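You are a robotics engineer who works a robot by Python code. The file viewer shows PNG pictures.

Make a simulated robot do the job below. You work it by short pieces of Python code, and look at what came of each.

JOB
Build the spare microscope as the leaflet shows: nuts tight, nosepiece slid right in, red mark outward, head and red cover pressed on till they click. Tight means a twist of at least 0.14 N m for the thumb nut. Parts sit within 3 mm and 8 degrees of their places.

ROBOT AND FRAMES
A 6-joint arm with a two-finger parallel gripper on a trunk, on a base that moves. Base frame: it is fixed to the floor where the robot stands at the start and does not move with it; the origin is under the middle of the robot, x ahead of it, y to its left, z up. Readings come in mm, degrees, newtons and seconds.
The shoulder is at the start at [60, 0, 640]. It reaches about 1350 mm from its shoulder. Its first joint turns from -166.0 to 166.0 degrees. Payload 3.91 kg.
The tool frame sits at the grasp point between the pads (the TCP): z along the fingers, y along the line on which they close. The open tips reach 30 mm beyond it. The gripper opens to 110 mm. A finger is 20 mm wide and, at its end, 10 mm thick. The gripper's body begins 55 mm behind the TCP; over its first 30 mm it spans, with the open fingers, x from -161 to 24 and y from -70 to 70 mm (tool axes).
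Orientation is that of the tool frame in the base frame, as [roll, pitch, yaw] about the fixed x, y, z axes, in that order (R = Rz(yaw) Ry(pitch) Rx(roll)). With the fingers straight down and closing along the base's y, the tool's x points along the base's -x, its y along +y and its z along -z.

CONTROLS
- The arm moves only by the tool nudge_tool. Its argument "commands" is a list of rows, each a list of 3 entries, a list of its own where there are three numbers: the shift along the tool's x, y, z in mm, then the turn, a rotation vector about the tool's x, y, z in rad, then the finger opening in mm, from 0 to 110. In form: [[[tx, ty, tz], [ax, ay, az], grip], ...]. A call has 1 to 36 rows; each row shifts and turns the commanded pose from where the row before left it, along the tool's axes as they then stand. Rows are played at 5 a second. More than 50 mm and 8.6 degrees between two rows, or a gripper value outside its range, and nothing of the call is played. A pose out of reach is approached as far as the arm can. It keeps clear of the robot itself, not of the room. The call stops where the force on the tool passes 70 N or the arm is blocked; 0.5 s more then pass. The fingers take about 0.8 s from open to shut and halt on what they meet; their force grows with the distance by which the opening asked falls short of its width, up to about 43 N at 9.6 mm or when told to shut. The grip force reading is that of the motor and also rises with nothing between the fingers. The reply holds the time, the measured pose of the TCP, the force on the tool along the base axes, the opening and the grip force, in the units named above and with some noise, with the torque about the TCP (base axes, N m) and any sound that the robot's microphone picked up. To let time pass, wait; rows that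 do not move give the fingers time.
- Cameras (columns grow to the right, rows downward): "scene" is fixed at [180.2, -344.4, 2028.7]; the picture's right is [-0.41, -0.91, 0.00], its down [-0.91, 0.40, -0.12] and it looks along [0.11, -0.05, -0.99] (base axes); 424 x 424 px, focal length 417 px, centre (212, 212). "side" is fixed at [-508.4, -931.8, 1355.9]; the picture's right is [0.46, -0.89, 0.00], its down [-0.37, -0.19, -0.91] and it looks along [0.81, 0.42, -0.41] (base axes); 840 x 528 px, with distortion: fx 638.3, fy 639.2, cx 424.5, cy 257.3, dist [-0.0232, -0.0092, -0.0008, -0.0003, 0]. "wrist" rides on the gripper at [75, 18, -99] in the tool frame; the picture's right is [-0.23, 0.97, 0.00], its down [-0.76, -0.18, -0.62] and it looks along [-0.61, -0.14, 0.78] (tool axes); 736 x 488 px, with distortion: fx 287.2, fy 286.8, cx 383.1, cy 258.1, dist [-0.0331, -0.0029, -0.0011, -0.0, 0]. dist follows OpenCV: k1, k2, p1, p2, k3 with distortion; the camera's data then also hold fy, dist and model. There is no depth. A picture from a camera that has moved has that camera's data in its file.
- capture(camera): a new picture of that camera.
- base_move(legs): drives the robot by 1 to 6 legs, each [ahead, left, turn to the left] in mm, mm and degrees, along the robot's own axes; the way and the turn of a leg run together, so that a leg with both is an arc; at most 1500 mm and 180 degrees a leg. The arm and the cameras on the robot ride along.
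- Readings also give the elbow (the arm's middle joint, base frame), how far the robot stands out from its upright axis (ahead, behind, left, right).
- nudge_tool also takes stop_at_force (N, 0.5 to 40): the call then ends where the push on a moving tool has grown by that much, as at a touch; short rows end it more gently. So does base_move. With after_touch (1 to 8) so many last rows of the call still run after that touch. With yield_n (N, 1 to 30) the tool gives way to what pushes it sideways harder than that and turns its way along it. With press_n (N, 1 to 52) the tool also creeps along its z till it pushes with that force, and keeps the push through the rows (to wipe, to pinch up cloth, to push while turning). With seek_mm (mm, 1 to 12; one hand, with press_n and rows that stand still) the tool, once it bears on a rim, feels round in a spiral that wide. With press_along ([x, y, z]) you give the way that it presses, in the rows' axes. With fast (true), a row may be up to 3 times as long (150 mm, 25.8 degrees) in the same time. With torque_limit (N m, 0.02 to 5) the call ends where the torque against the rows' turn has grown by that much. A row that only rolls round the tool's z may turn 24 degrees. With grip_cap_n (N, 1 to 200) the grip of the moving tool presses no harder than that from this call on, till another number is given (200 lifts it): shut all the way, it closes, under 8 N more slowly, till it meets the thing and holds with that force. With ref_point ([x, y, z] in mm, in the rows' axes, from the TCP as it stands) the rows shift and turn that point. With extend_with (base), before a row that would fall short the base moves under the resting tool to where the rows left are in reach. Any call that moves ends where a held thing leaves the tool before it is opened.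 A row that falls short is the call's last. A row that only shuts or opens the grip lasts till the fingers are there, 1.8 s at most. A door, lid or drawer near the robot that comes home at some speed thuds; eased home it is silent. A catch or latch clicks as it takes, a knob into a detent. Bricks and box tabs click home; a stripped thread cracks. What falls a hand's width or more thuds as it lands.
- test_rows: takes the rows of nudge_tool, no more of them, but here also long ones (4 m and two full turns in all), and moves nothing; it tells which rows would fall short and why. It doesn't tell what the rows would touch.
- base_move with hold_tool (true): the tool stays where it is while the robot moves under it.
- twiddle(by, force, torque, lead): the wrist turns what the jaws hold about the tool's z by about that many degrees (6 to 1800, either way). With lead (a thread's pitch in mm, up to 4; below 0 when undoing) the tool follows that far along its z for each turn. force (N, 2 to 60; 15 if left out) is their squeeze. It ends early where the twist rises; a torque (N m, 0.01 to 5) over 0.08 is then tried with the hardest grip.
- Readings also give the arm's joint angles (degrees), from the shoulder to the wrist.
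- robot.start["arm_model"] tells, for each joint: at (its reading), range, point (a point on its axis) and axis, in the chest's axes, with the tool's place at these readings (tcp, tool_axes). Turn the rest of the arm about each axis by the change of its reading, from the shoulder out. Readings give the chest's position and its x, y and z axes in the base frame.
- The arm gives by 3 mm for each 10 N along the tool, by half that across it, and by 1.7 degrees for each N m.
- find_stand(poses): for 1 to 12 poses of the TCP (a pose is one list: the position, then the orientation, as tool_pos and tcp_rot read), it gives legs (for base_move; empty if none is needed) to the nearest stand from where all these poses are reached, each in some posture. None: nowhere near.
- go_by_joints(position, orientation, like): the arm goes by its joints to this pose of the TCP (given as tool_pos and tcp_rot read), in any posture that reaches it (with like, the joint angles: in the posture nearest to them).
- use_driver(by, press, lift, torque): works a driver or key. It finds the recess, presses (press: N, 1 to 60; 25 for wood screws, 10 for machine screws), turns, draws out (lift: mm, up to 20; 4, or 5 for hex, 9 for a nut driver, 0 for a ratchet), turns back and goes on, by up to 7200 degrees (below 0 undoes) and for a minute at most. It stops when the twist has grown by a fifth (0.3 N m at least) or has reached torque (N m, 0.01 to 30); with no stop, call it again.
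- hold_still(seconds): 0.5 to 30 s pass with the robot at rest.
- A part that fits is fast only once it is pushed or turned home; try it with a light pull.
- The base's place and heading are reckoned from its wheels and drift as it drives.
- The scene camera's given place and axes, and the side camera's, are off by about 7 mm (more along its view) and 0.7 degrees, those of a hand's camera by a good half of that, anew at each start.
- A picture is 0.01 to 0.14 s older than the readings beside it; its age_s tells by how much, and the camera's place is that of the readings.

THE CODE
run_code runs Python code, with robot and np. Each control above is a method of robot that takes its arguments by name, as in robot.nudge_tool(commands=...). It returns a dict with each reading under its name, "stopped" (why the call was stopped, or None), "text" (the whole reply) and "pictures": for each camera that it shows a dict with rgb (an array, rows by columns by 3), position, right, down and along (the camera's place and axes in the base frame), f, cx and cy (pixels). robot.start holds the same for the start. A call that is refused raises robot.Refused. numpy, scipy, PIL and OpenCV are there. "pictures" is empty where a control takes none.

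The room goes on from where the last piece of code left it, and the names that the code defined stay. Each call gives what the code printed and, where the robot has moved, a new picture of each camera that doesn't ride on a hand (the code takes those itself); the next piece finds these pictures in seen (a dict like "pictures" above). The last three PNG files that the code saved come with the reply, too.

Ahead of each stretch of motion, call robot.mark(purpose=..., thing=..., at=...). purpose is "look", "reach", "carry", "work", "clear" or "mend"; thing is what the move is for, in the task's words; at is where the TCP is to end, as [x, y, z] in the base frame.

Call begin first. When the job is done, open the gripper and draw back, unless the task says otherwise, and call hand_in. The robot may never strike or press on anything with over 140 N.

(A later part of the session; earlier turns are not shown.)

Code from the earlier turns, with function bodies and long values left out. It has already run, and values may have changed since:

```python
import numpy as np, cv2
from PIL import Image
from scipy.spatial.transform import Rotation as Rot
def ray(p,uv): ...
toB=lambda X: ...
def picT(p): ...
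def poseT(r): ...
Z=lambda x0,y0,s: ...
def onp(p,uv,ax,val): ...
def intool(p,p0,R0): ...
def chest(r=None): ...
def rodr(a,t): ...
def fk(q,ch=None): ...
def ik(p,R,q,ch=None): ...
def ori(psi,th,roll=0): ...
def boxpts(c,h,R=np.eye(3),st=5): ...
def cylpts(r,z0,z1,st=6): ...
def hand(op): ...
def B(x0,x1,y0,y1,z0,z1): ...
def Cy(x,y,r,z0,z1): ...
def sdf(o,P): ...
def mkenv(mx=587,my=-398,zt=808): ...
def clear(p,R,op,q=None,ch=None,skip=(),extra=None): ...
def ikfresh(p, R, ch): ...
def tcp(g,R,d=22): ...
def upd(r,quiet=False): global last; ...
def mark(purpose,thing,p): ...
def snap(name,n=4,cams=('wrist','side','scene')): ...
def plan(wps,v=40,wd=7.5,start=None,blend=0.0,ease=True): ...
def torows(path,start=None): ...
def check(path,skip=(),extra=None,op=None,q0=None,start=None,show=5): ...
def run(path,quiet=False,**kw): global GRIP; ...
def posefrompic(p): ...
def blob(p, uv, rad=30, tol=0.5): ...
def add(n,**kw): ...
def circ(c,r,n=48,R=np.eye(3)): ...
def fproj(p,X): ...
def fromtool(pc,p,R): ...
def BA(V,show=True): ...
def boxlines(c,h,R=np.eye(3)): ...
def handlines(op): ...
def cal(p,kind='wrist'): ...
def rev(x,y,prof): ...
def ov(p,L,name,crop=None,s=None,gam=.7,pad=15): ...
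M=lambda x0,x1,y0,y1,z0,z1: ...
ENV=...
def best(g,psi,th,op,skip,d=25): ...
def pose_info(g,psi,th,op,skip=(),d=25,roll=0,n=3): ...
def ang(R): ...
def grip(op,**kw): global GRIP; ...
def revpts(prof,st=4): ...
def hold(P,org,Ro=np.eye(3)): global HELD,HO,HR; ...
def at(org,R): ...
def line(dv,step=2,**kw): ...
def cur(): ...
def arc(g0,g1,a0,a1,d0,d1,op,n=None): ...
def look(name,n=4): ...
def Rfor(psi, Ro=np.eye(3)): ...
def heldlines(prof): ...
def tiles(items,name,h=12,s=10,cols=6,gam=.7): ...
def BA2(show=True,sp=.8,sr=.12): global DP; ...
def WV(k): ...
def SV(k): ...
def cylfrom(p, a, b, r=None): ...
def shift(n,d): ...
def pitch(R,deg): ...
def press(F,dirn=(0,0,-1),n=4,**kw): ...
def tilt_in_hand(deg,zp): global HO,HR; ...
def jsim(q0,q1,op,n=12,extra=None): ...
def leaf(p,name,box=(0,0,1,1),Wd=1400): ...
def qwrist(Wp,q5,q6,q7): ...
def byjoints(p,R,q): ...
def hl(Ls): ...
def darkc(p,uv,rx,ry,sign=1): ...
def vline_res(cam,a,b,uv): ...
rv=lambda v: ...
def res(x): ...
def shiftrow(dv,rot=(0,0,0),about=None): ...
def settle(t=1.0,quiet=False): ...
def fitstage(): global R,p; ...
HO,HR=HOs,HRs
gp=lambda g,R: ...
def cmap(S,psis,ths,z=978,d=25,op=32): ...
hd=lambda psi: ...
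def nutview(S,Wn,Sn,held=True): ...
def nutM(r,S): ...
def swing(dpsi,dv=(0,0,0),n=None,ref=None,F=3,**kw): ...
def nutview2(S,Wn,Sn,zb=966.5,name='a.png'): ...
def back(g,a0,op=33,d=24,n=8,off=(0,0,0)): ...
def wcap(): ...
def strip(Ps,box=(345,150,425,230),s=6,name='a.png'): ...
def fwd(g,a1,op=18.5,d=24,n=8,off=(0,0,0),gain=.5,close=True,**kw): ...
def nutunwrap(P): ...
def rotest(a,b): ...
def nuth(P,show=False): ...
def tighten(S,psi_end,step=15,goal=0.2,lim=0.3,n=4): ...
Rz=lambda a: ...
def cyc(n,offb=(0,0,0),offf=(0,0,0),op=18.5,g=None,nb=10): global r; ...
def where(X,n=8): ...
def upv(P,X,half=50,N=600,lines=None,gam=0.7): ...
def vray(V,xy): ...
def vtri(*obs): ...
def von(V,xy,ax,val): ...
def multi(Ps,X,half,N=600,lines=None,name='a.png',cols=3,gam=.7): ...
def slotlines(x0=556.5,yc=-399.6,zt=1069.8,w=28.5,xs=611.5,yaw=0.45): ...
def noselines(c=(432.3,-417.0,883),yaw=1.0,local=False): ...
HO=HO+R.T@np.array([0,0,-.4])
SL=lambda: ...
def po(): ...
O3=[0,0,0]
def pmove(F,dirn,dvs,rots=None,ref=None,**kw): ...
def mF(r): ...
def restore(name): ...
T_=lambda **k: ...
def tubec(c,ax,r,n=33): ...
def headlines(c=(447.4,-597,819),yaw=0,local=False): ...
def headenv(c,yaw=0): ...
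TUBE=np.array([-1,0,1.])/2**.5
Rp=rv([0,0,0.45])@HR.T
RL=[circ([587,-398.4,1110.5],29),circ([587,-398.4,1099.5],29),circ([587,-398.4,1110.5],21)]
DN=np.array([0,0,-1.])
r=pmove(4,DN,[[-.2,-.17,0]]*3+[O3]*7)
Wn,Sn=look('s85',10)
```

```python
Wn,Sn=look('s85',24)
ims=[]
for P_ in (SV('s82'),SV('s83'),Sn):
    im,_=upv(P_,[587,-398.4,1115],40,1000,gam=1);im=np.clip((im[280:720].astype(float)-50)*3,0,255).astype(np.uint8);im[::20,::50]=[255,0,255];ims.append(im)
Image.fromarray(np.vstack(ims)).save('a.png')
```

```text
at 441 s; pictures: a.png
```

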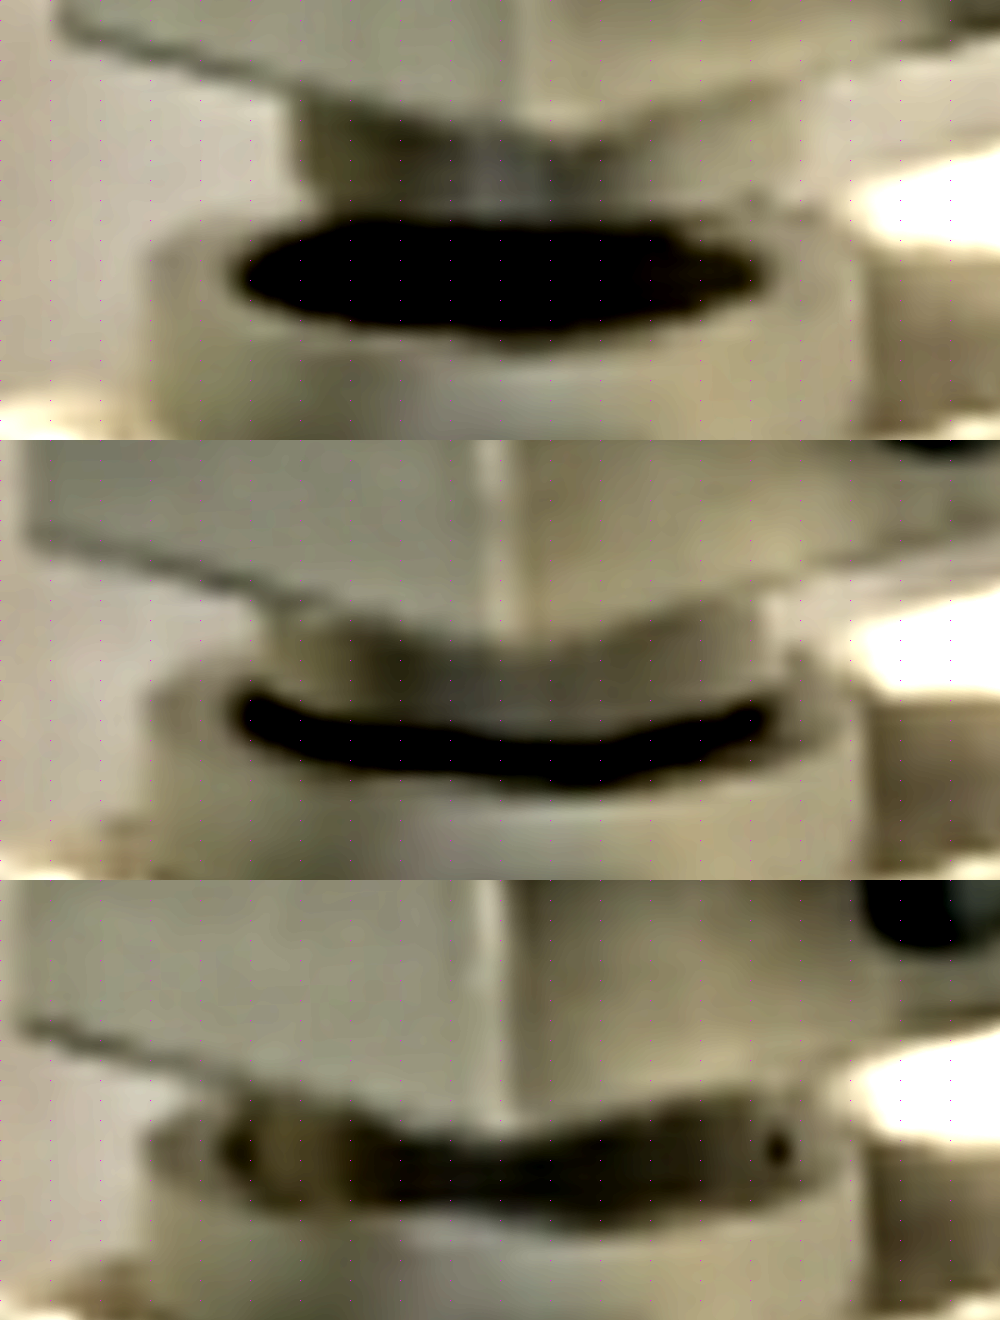

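```python
mark('work','head',at([586,-398.4,1110.5],Rp))
r=pmove(6,DN,[[-.22,.05,0]]*4+[O3]*5);po();print(mF(r))
Wn,Sn=look('s86',10)
Vh=multi([Wn,Sn],[570,-398.4,1110],50,900,lines=hl(headlines(local=True))+RL,cols=2)
```

```text
t 443.1 p [ 603.57 -397.94 1153.6 ] psi -0.3 th 80.0 y [-0.005, 1.0, -0.002] F [-1.09 -0.5   2.7 ] M [0.01 0.05 0.03] op 55.8 43.0 q [33 12 67  1 91 -9] stop: None
    ['mean force: [-0.26, -0.33, -1.7]', "joints allow a turn about the tool's z of: [180.0, -160.0]"]
   held [ 584.87 -398.05 1112.3 ] [0.1  0.   0.22]
[-0.1  -0.41 -1.7 ]
at 443 s; pictures: scene, side, a.png
```

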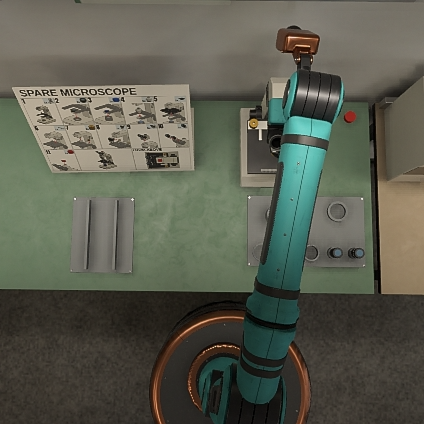

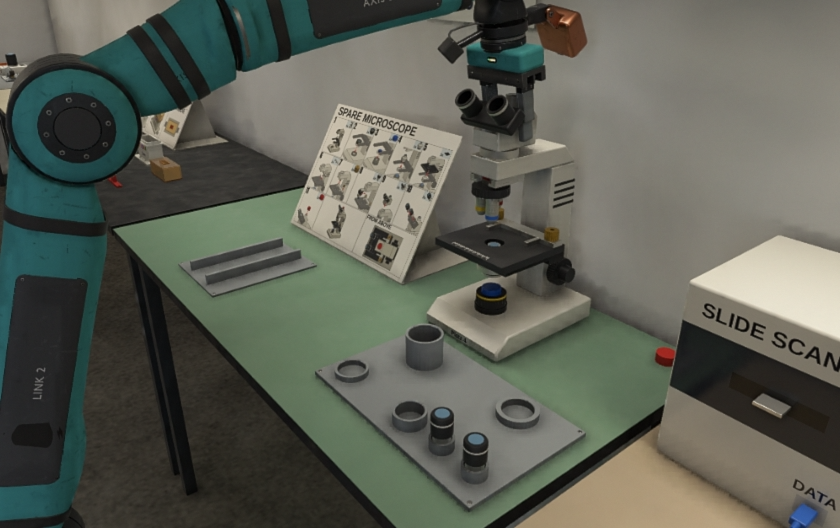

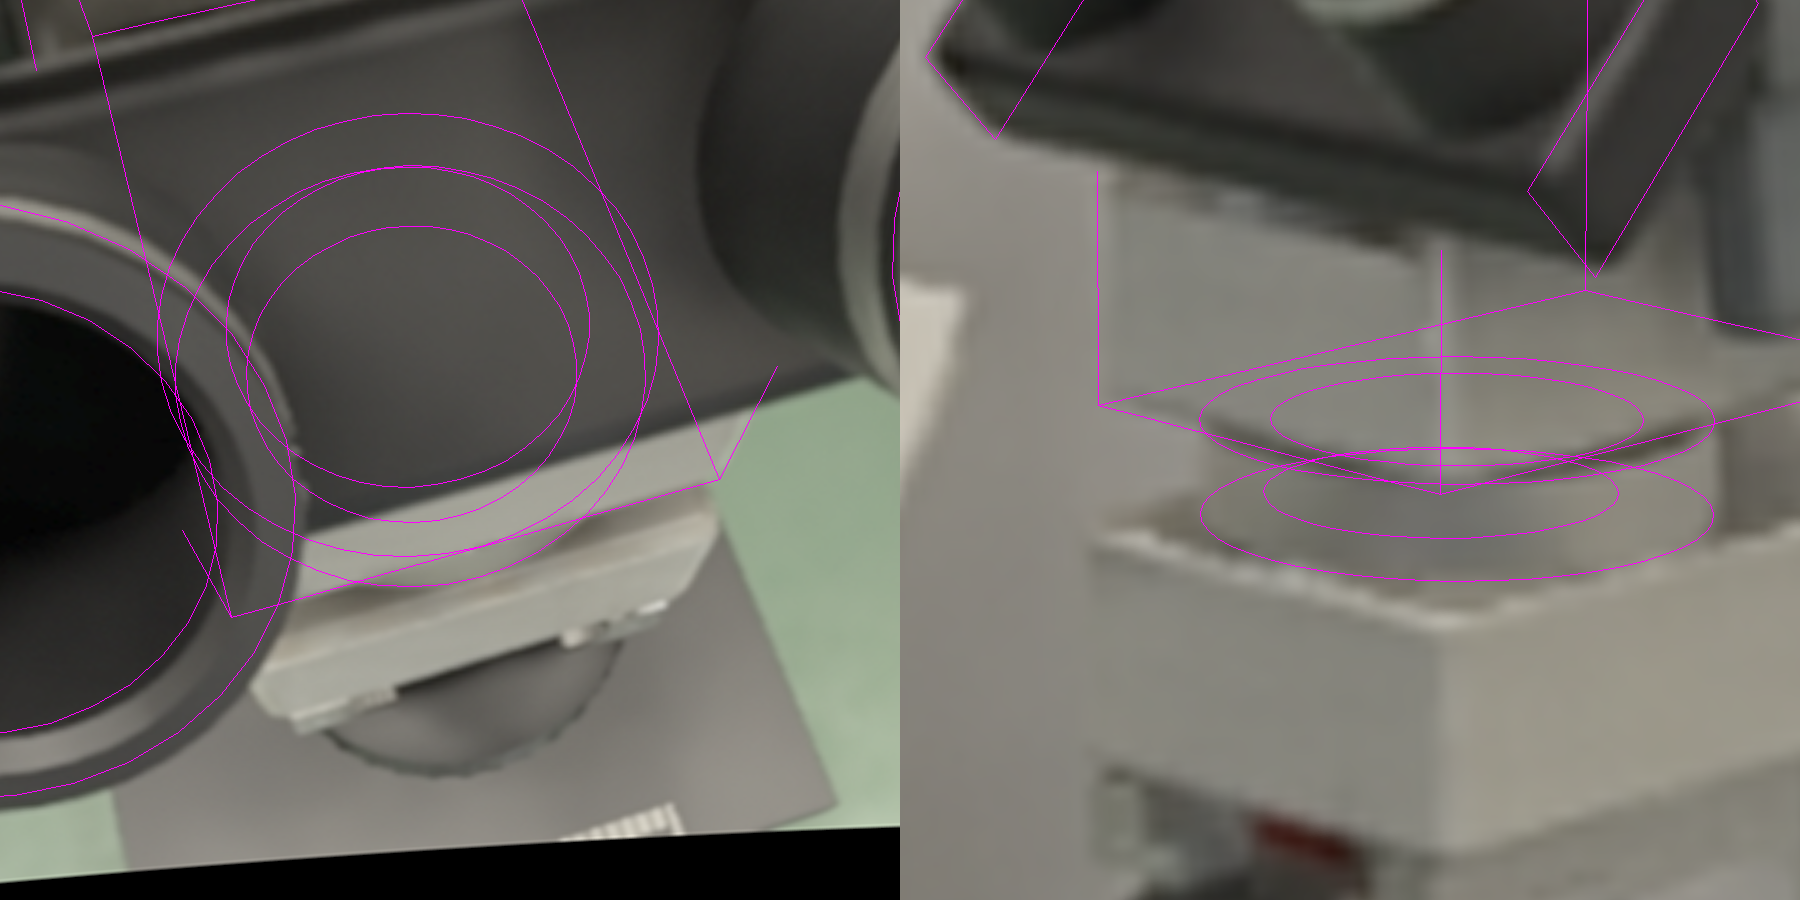

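```python
r=pmove(22,DN,[O3]*10);po();print(mF(r))
Wn,Sn=look('s87',10)
Vh=multi([Wn,Sn],[570,-398.4,1110],50,900,lines=hl(headlines(local=True))+RL,cols=2)
```

```text
t 445.3 p [ 602.7  -398.44 1152.8 ] psi 0.6 th 79.9 y [-0.01, 1.0, -0.0] F [-1.08 -2.69 18.3 ] M [0.09 0.6  0.18] op 55.8 42.5 q [ 34  12  67   2  90 -10] stop: None
    ['mean force: [1.68, -3.04, 14.18]', "joints allow a turn about the tool's z of: [180.0, -160.0]", 'heard: snap']
   held [ 584.07 -398.59 1111.47] [ 0.2  -0.1   0.53]
[ 2.79 -2.07 14.18]
at 445 s; pictures: scene, side, a.png
```

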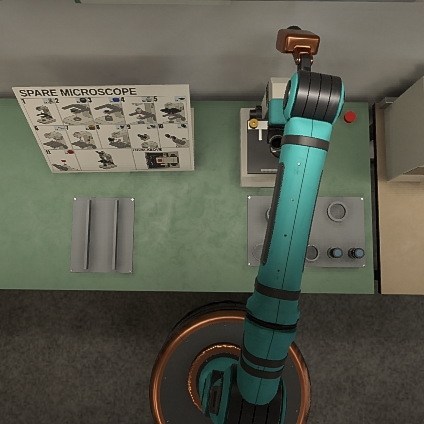

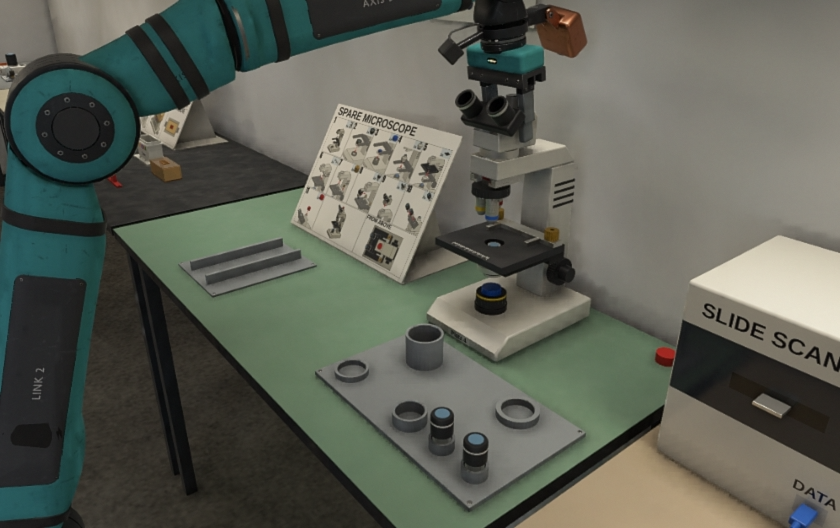

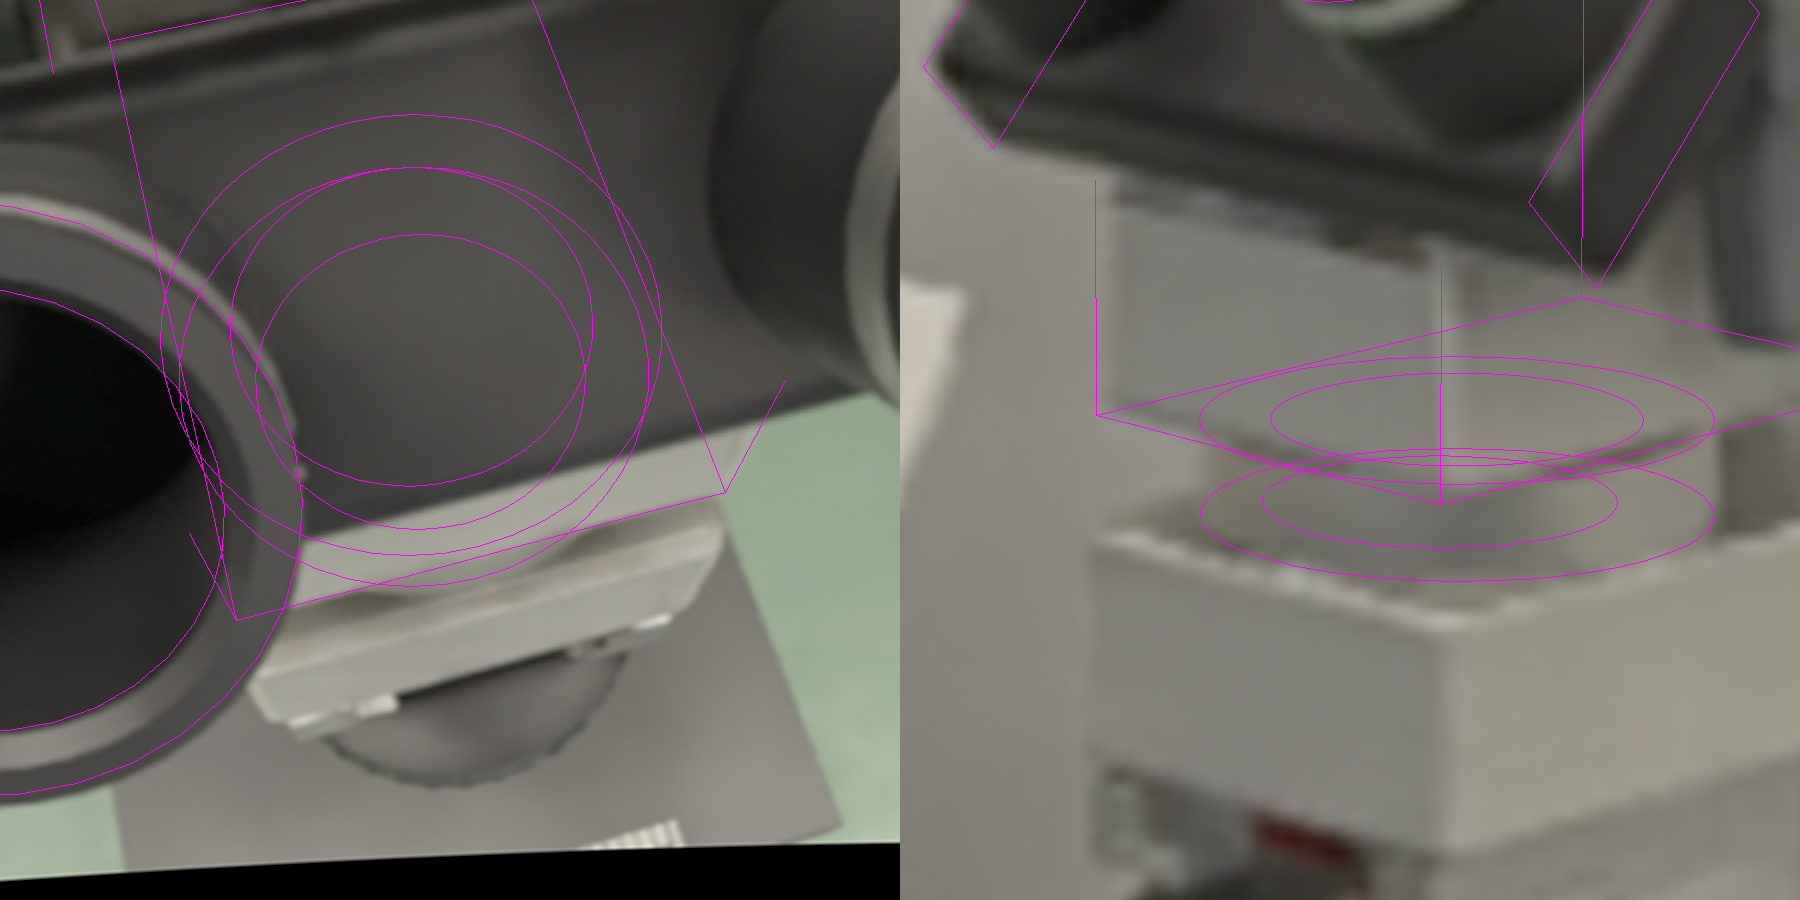

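```python
r=line([0,0,4],2);po()
r=pmove(3,-DN,[O3]*7);po();print(mF(r))
Wn,Sn=look('s88',16)
Vh=multi([Wn,Sn],[570,-398.4,1110],50,900,lines=hl(headlines(local=True))+RL,cols=2)
_=ov(Wn,hl(headlines(local=True)),'b.png',(130,0,640,340),3)
```

```text
t 446.0 p [ 602.7  -398.44 1152.8 ] psi 1.3 th 80.0 y [-0.013, 1.0, 0.002] F [ 1.74 -3.82  4.2 ] M [-0.11 -0.27 -0.02] op 55.8 43.1 q [ 34  12  67   2  91 -10] stop: None
    ["joints allow a turn about the tool's z of: [180.0, -160.0]"]
   held [ 584.   -398.55 1111.5 ] [0.3  0.   0.65]
t 447.5 p [ 602.7  -398.44 1152.8 ] psi 0.7 th 80.2 y [-0.012, 1.0, -0.0] F [-9.37 -1.85 -5.4 ] M [0.53 0.7  0.27] op 55.8 42.3 q [ 34  12  67   2  91 -10] stop: None
    ['mean force: [-5.79, 0.41, -9.58]', "joints allow a turn about the tool's z of: [180.0, -160.0]"]
   held [ 583.85 -398.62 1111.57] [0.2  0.2  0.63]
[-5.44 -2.03 -9.58]
b.png crop [130, 0, 640, 340] s 3
at 448 s; pictures: scene, side, a.png, b.png
```

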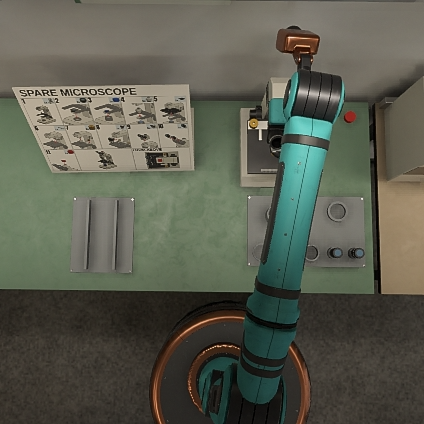

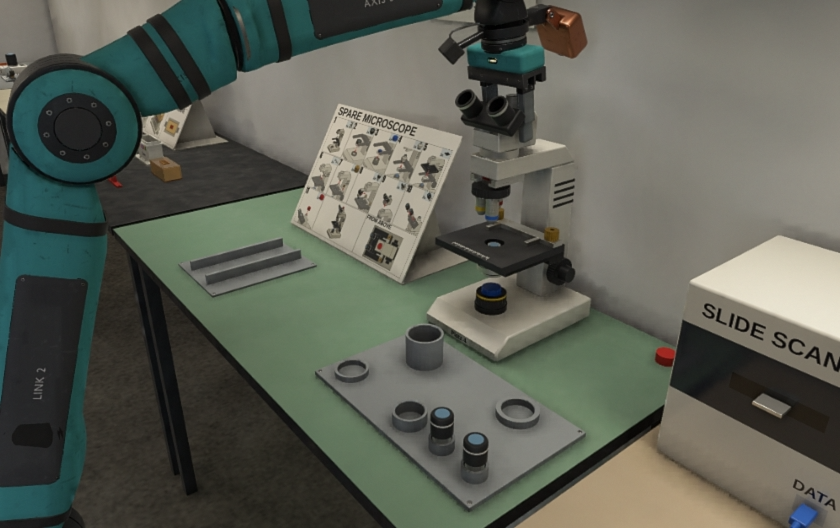

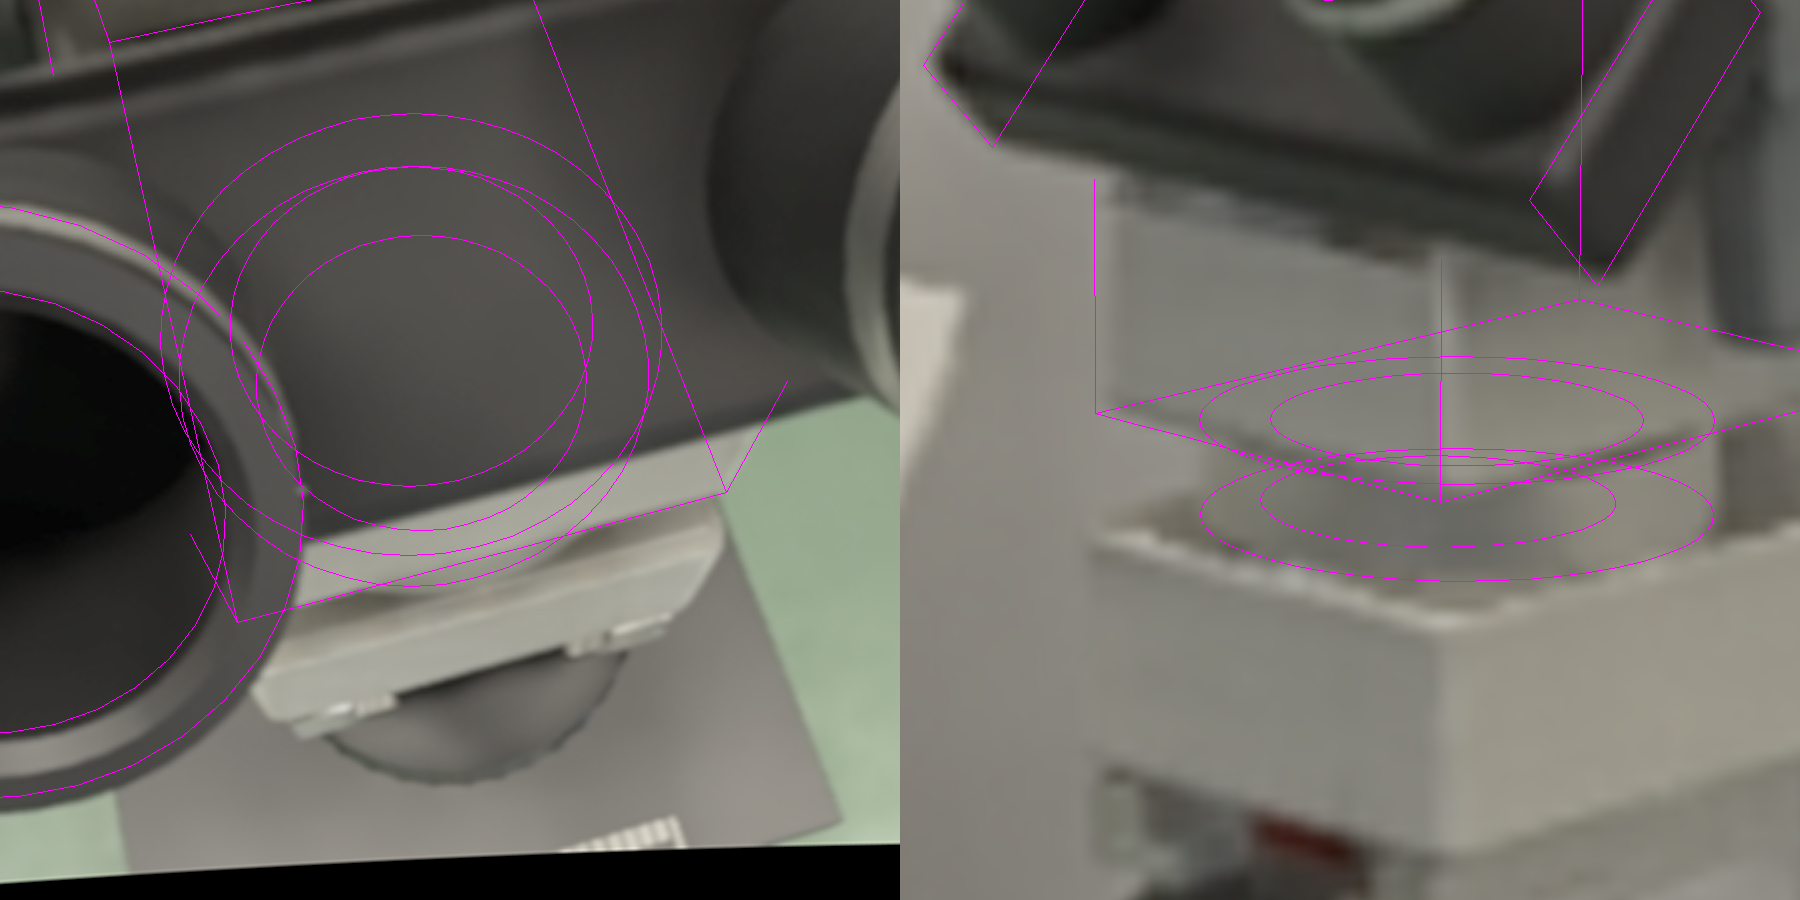

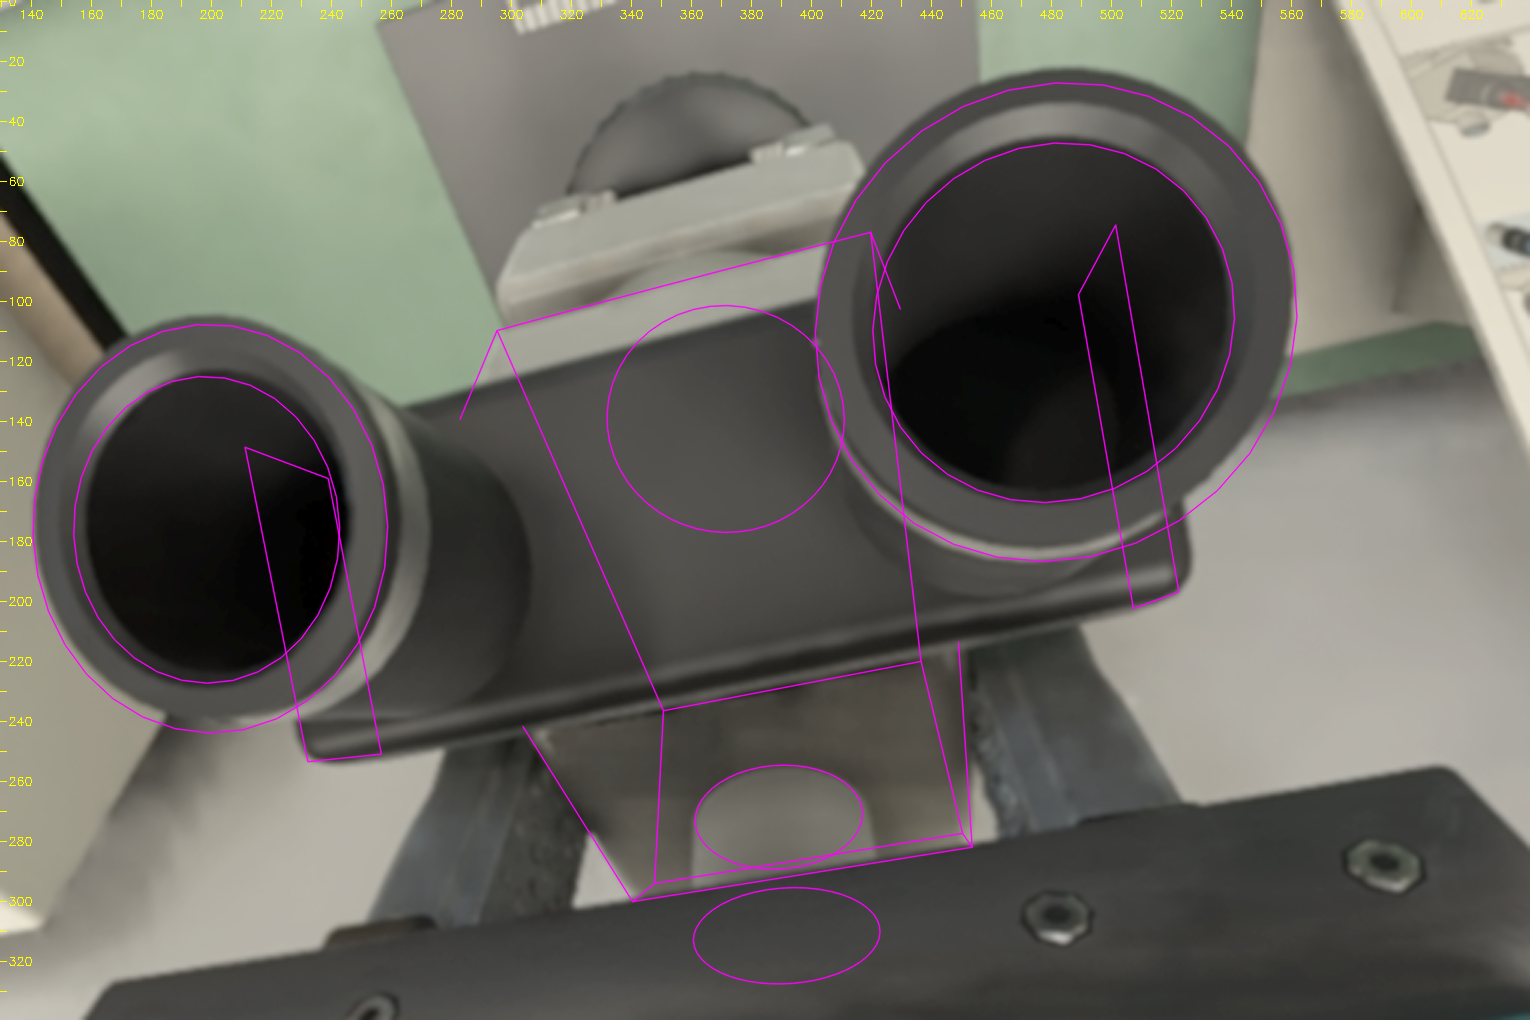

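```python
from scipy.optimize import least_squares
def fitcirc(P,pts,ax,r,c0):
    ax=np.array(ax,float)/np.linalg.norm(ax);D_=np.array([ray(P,u) for u in pts]);o=P['position']
    def f(c_):
        X=o+D_*(((c_-o)@ax)/(D_@ax))[:,None];return np.linalg.norm(X-c_,axis=1)-r
    s=least_squares(f,np.array(c0,float));return s.x,np.round(s.fun.std(),2)
z3=lambda L_:[(130+(x+.5)/3-.5,(y+.5)/3-.5) for x,y in L_]
outL=z3([(1070,67),(1296,310),(1200,118),(900,135),(1240,460),(816,330)]);outR=z3([(210,314),(36,520),(90,370),(80,660),(200,715),(399,520)])
for r_ in (15,15.5):
    print(r_,fitcirc(Wn,outL,TUBE,r_,[542,-366,1182]),fitcirc(Wn,outR,TUBE,r_,[542,-430,1182]))
headenv((585,-398.4,1111.3),.5)
p,R=cur();E1=np.array([328.5,-582.2,860.]);E2=np.array([329,-642.1,860.]);Re=ori(0,80)
pe=tcp(E1-[0,0,10],Re,21)
W=[(p,R,72)]+plan([(p+[-2,0,72],R,72,25),(np.array([560,-510,1220.]),Re,60),(np.array([380,-578,1050.]),Re,50),(pe+[-2,0,45],Re,46,35)],v=48,blend=.8)
W=[(a,b,72 if i<6 else c) for i,(a,b,c) in enumerate(W)]
check(W,show=8)
mark('reach','eyepiece',pe)
r=run(W)
Wn,Sn=look('s89',10)
EL=lambda E:[circ(E,14.5),circ(E-[0,0,30],14.5),circ(E-[0,0,53],15)]
Ve=multi([Wn,Sn],[329,-600,840],65,900,lines=EL(E1)+EL(E2),cols=2)
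_=multi([Sn],[570,-398.4,1090],130,1100,lines=headlines((585.5,-398.4,1111.3),.5)+noselines((573.3,-398.3,1070.3),.45)[3:],name='b.png')
```

```text
15 (array([ 540.17, -367.89, 1184.88]), np.float64(0.18)) (array([ 540.81, -428.65, 1184.58]), np.float64(0.29))
15.5 (array([ 541.  , -367.36, 1182.98]), np.float64(0.19)) (array([ 541.67, -430.14, 1182.67]), np.float64(0.3))
rows 17 qmin [ 34.  -8.  57.   2.  65. -38.] qmax [ 60.  14. 115.   7.  99. -10.] end [ 60.  -8. 115.   7.  65. -38.] maxstep 8.0 
  clear [(3.1, 0, 'fing', 'bino'), (7.1, 6, 'fing', 'tubeR'), (8.8, 0, 'fing', 'head'), (10.1, 4, 'fing', 'headT'), (13.2, 0, 'fing', 'tubeL'), (14.3, 0, 'fing', 'topring'), (19.4, 0, 'body', 'tubeL'), (19.5, 0, 'body', 'tubeR')]
t 452.8 p [ 323.82 -580.59  916.5 ] psi -2.9 th 79.9 y [0.003, 1.0, -0.009] F [ 0.32 -1.17 -0.4 ] M [-0.01 -0.    0.  ] op 44.8 0.1 q [ 60  -8 114   6  65 -37] stop: None
    ["joints allow a turn about the tool's z of: [210.0, -130.0]"]
at 453 s; pictures: scene, side, a.png, b.png
```

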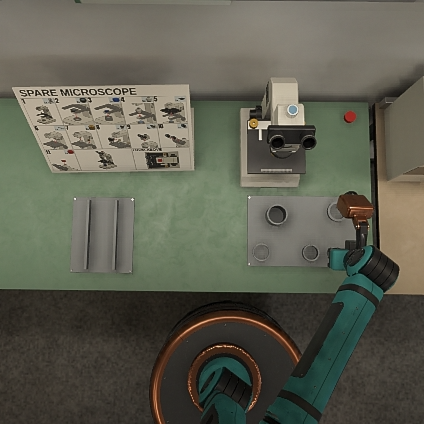

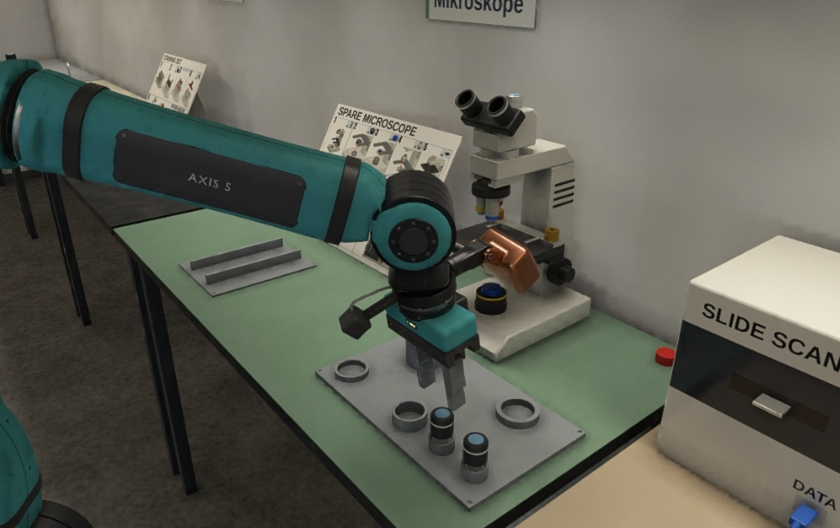

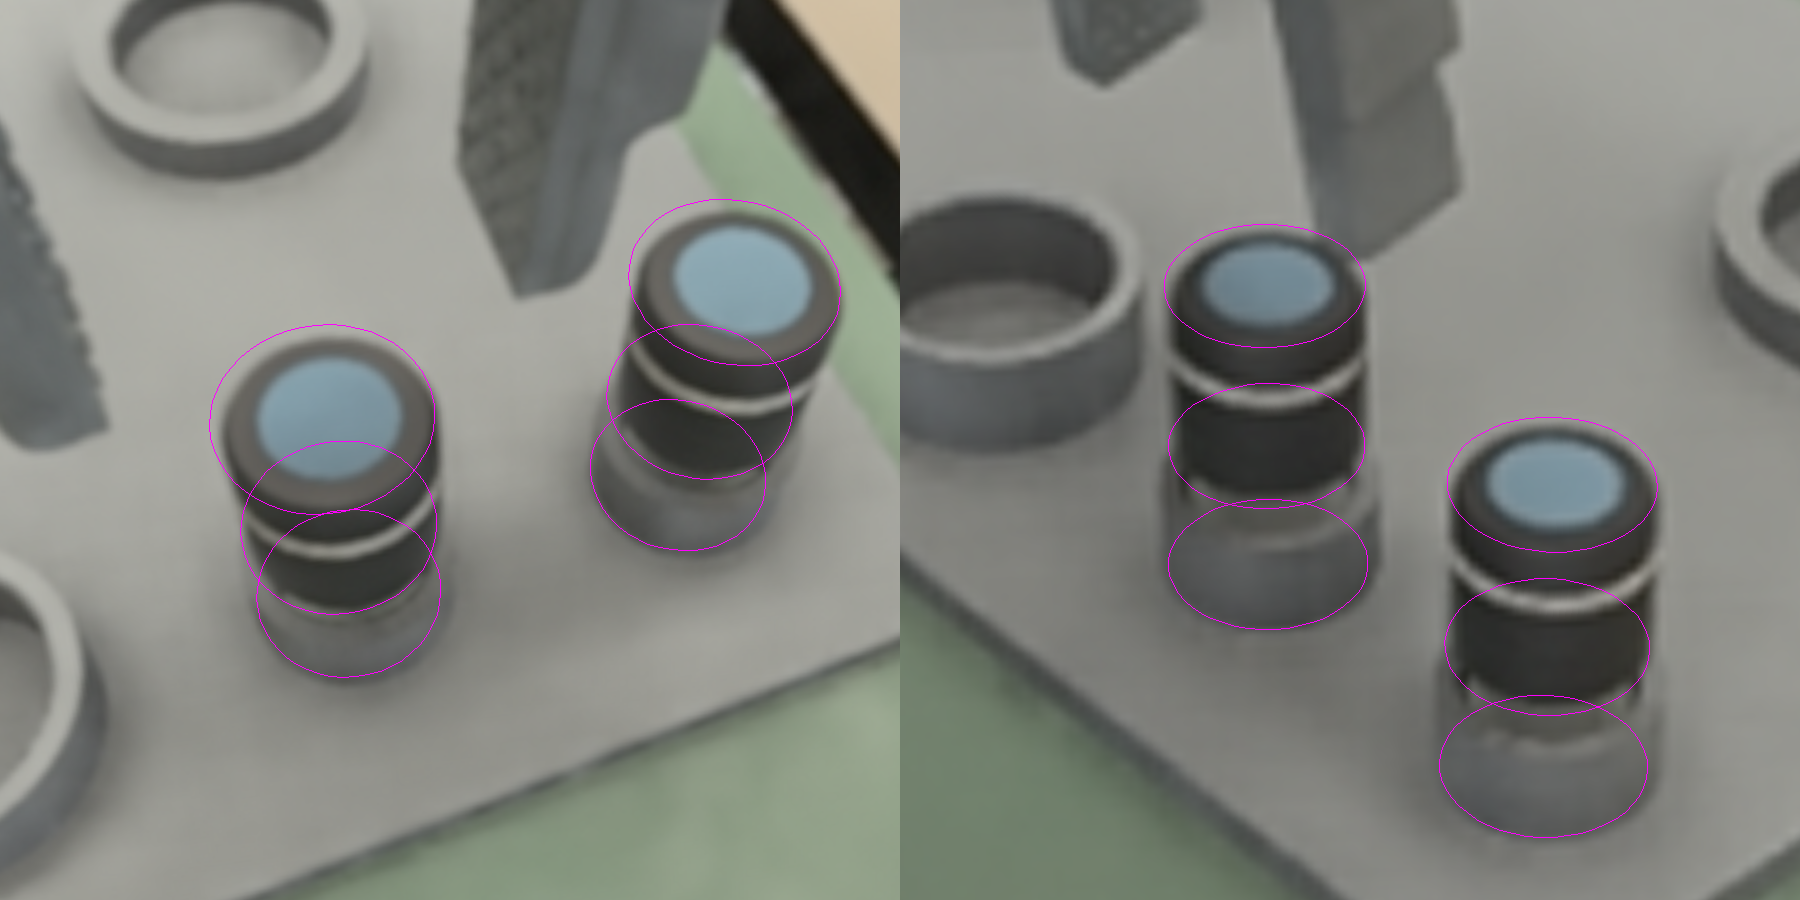

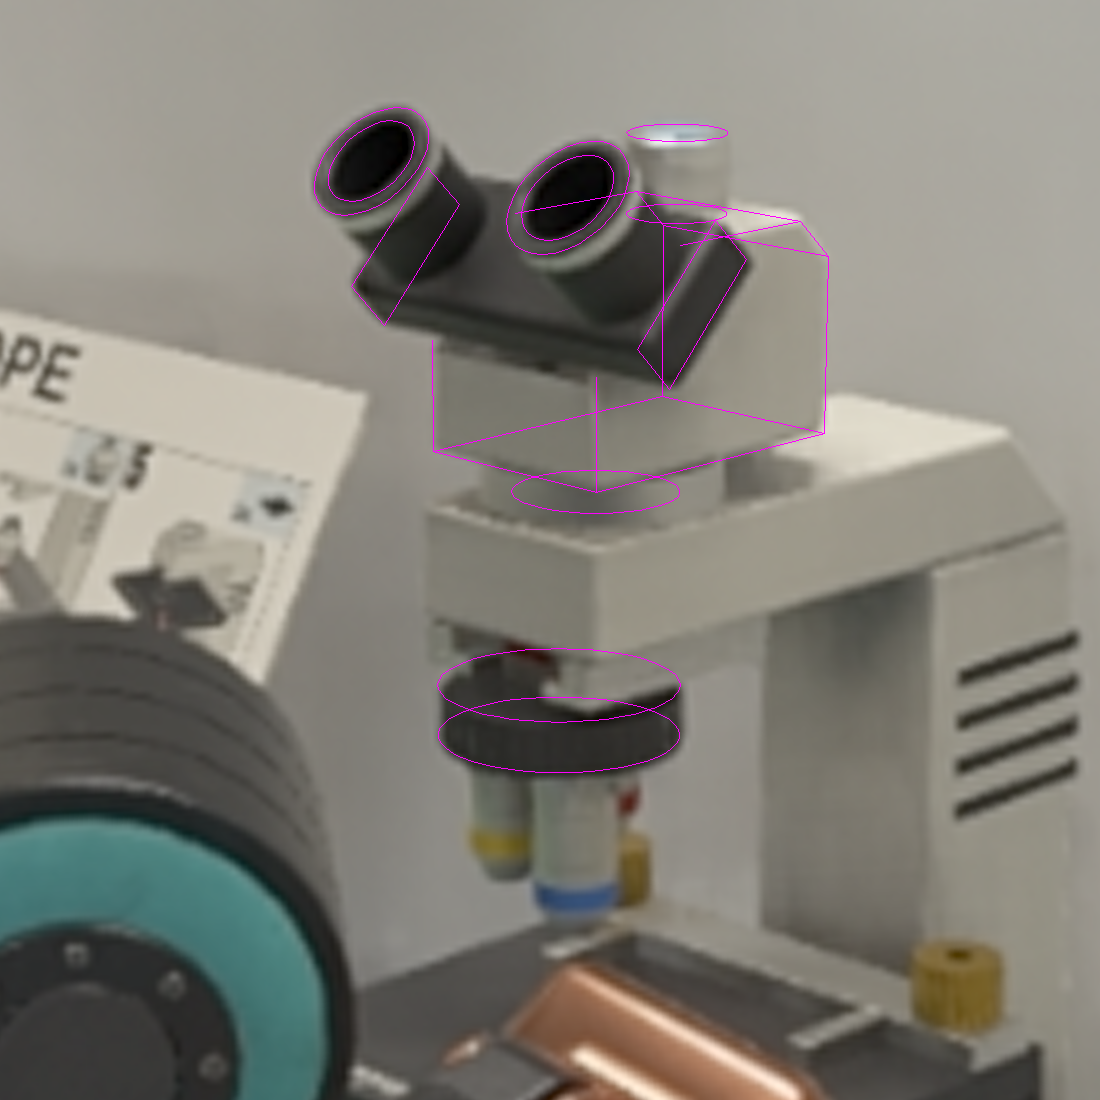

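```python
E1=np.array([328.4,-583.1,860.]);E2=np.array([329,-643,860.])
pe=tcp(E1-[0,0,12],Re,22)
W=plan([(pe+[0,0,12],Re,44,20),(pe+[0,.3,0],Re,42,9)])
check(W,skip=('ep1',))
r=run(W);p,R=cur();print(p-pe)
if abs((p-pe)[1])>1.3:
    r=upd(robot.nudge_tool(commands=[[(R.T@np.array([0,-.4*(p-pe)[1],0])).tolist(),O3,34],[O3,O3,0]],grip_cap_n=30));GRIP=0
else: r=grip(0,grip_cap_n=30)
Wn,Sn=look('s90',10);p,R=cur()
EPP=[(11.6,0),(11.6,24),(14,24),(14.2,43),(14.2,51),(12.5,53)]
o=E1-[0,0,53];o=o-R[:,1]*(R[:,1]@(E1-[0,0,10]-p))
hold(revpts(EPP),o)
Ve=multi([Wn,Sn],E1-[0,0,25],40,900,lines=heldlines(EPP),cols=2)
```

```text
rows 5 qmin [ 60.  -8. 114.   6.  60. -39.] qmax [ 60.  -6. 118.   7.  65. -37.] end [ 60.  -6. 118.   7.  60. -39.] maxstep 1.0 
  clear [(13.7, 2, 'fing', 'ep2'), (17.3, 4, 'fing', 'h2'), (31.4, 4, 'fing', 'tray'), (37.4, 4, 'fing', 'table'), (64.3, 4, 'body', 'ep2')]
t 454.1 p [ 324.73 -582.59  869.3 ] psi -0.2 th 80.0 y [0.003, 1.0, -0.0] F [-0.26  0.1   0.3 ] M [-0.01 -0.03  0.03] op 41.8 0.0 q [ 60  -6 118   7  60 -38] stop: None
    ["joints allow a turn about the tool's z of: [210.0, -130.0]"]
[ 0.16  0.51 -0.37]
t 454.8 p [ 325.27 -583.77  869.7 ] psi 0.5 th 79.8 y [0.001, 1.0, 0.002] F [ 0.74 -0.65  0.8 ] M [-0.    0.01  0.01] op 27.7 26.7 q [ 60  -6 118   7  60 -38] stop: None
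    ['mean force: [0.16, 0.12, -0.08]', "joints allow a turn about the tool's z of: [210.0, -130.0]"]
held origin in tool [ 8.03 -0.07 62.26]
at 455 s; pictures: scene, side, a.png
```

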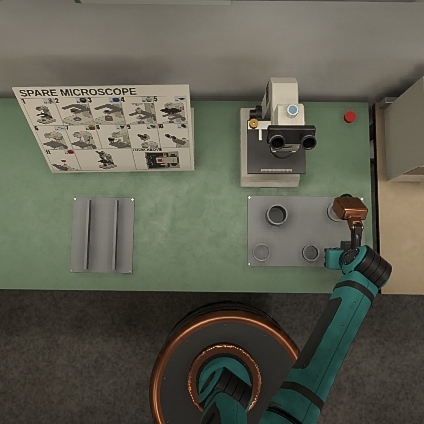

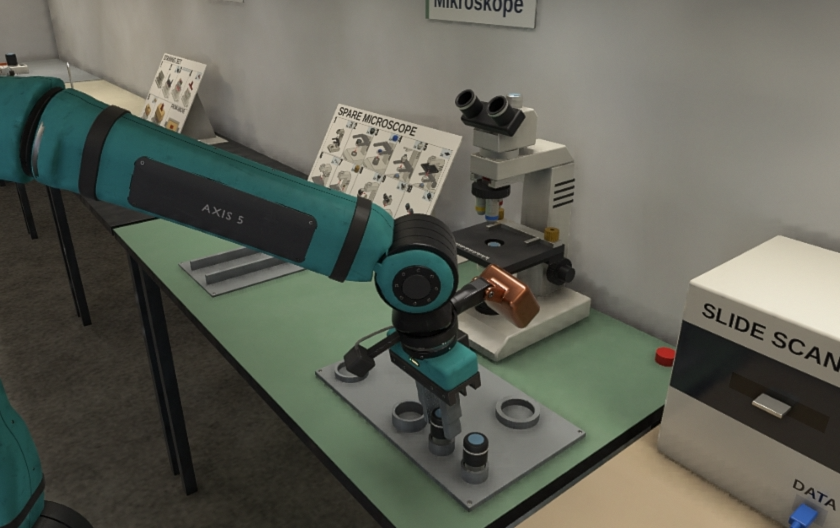

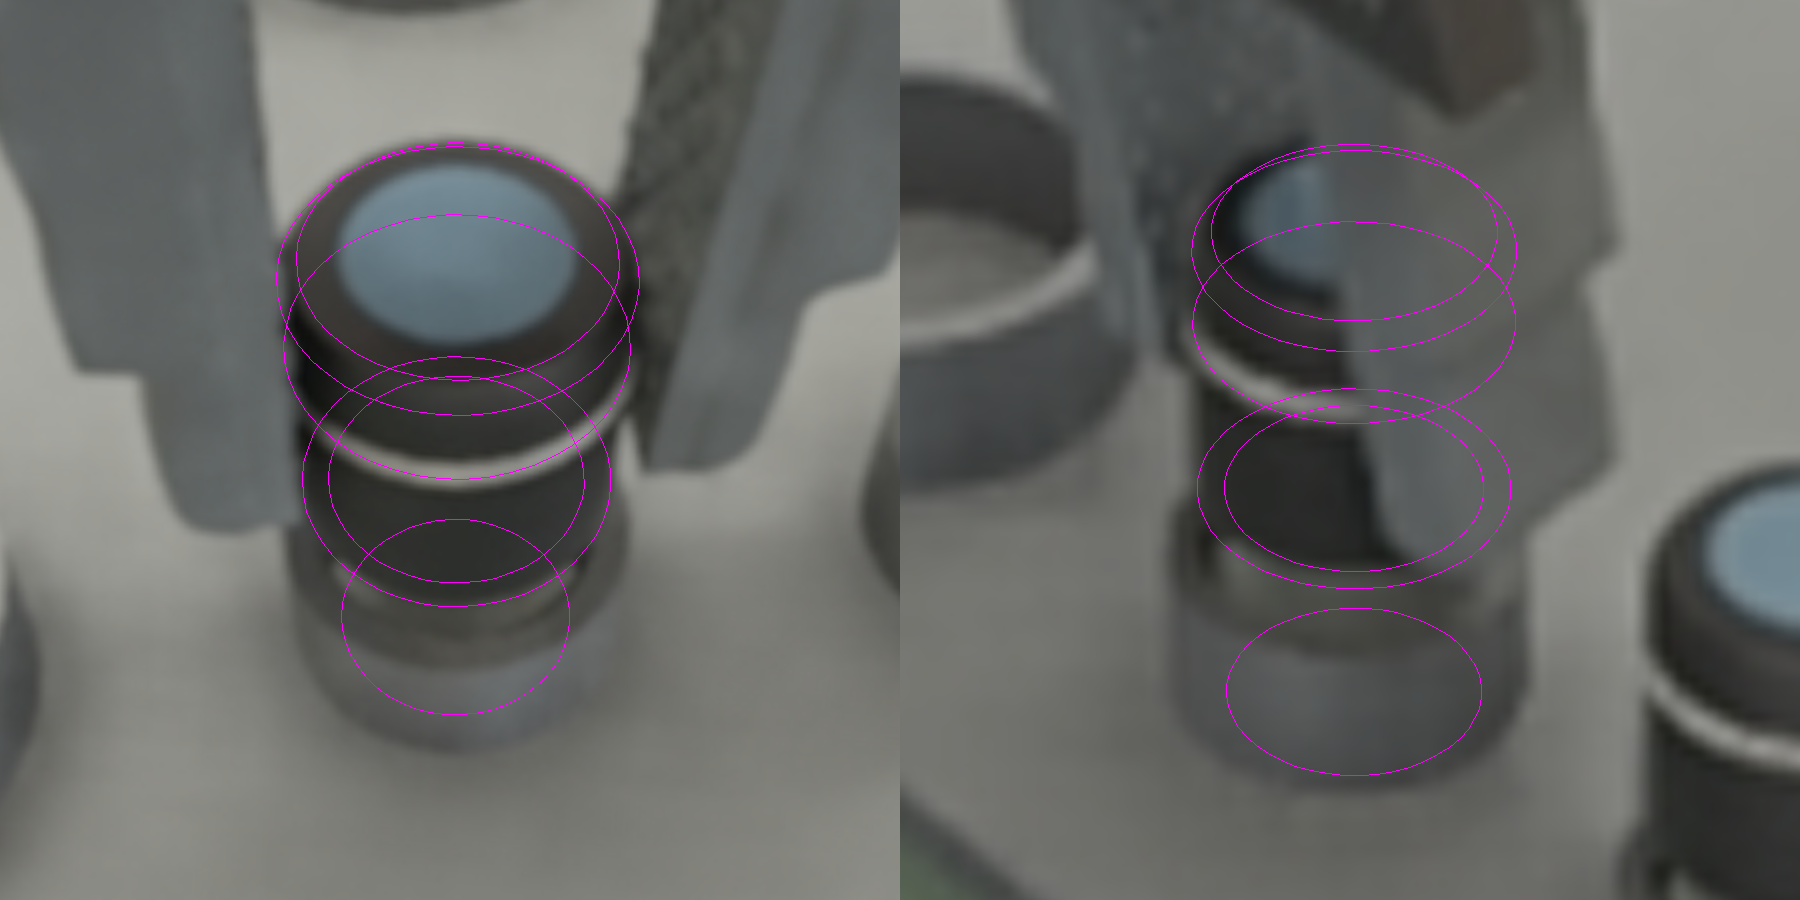

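```python
del ENV['ep1'];ENV['h4']=Cy(328.4,-583,17,806,822)
Rt=rv([0,0,.5])@rv([0,-45,0]);AXT=Rt[:,2];ML=np.array([542.3,-367.2,1182.7]);MR=np.array([542.9,-430.1,1182.6])
p,R=cur();Rp=Rt@HR.T;Rm=rv([0,-25,0])@HR.T
W=plan([(p+[0,0,28],R,0,12),(at([410,-470,1080],Rm),Rm,0),(at(ML+AXT*45+[0,-5,-8],Rp),Rp,0),(at(ML+AXT*11,Rp),Rp,0,15)],v=46,blend=.8)
check(W,extra=HELD,op=28,skip=[('held','h4'),('held','tray'),('held','table')])
mark('carry','eyepiece',at(ML-AXT*24,Rp))
r=run(W)
def pe_(M):
    p,R=cur();o=p+R@HO;print('   in tube frame',Rt.T@(o-M),Rot.from_matrix(Rt.T@R@HR).as_rotvec(degrees=True));return Rt.T@(o-M)
pe_(ML)
Wn,Sn=look('s91',12)
TL=lambda M:[tubec(M,AXT,15.5),tubec(M,AXT,11.9)]
Ve=multi([Wn,Sn],ML+AXT*12,35,900,lines=heldlines(EPP[:3])+TL(ML),cols=2)
Ve=multi([Wn,Sn],ML+AXT*12,35,900,cols=2,name='b.png')
```

```text
rows 15 qmin [ 35. -16.  95.   7.  44. -39.] qmax [ 60.  -6. 118.  17.  64. -16.] end [ 35. -13.  95.  13.  44. -16.] maxstep 4.0 
  clear [(12.3, 14, 'held', 'tubeL'), (19.3, 0, 'fing', 'h4'), (20.8, 0, 'fing', 'ep2'), (24.9, 0, 'fing', 'h2'), (29.9, 2, 'held', 'h2')]
t 458.5 p [ 488.85 -369.99 1233.  ] psi 0.6 th 34.9 y [-0.004, 1.0, 0.009] F [ 0.06  0.36 -1.1 ] M [-0.01 -0.    0.  ] op 27.7 27.2 q [ 35 -13  94  13  44 -15] stop: None
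    ["joints allow a turn about the tool's z of: [180.0, -150.0]"]
   in tube frame [ 0.78 -2.23 10.67] [ 0.08  0.1  -0.47]
at 458 s; pictures: scene, side, a.png, b.png
```

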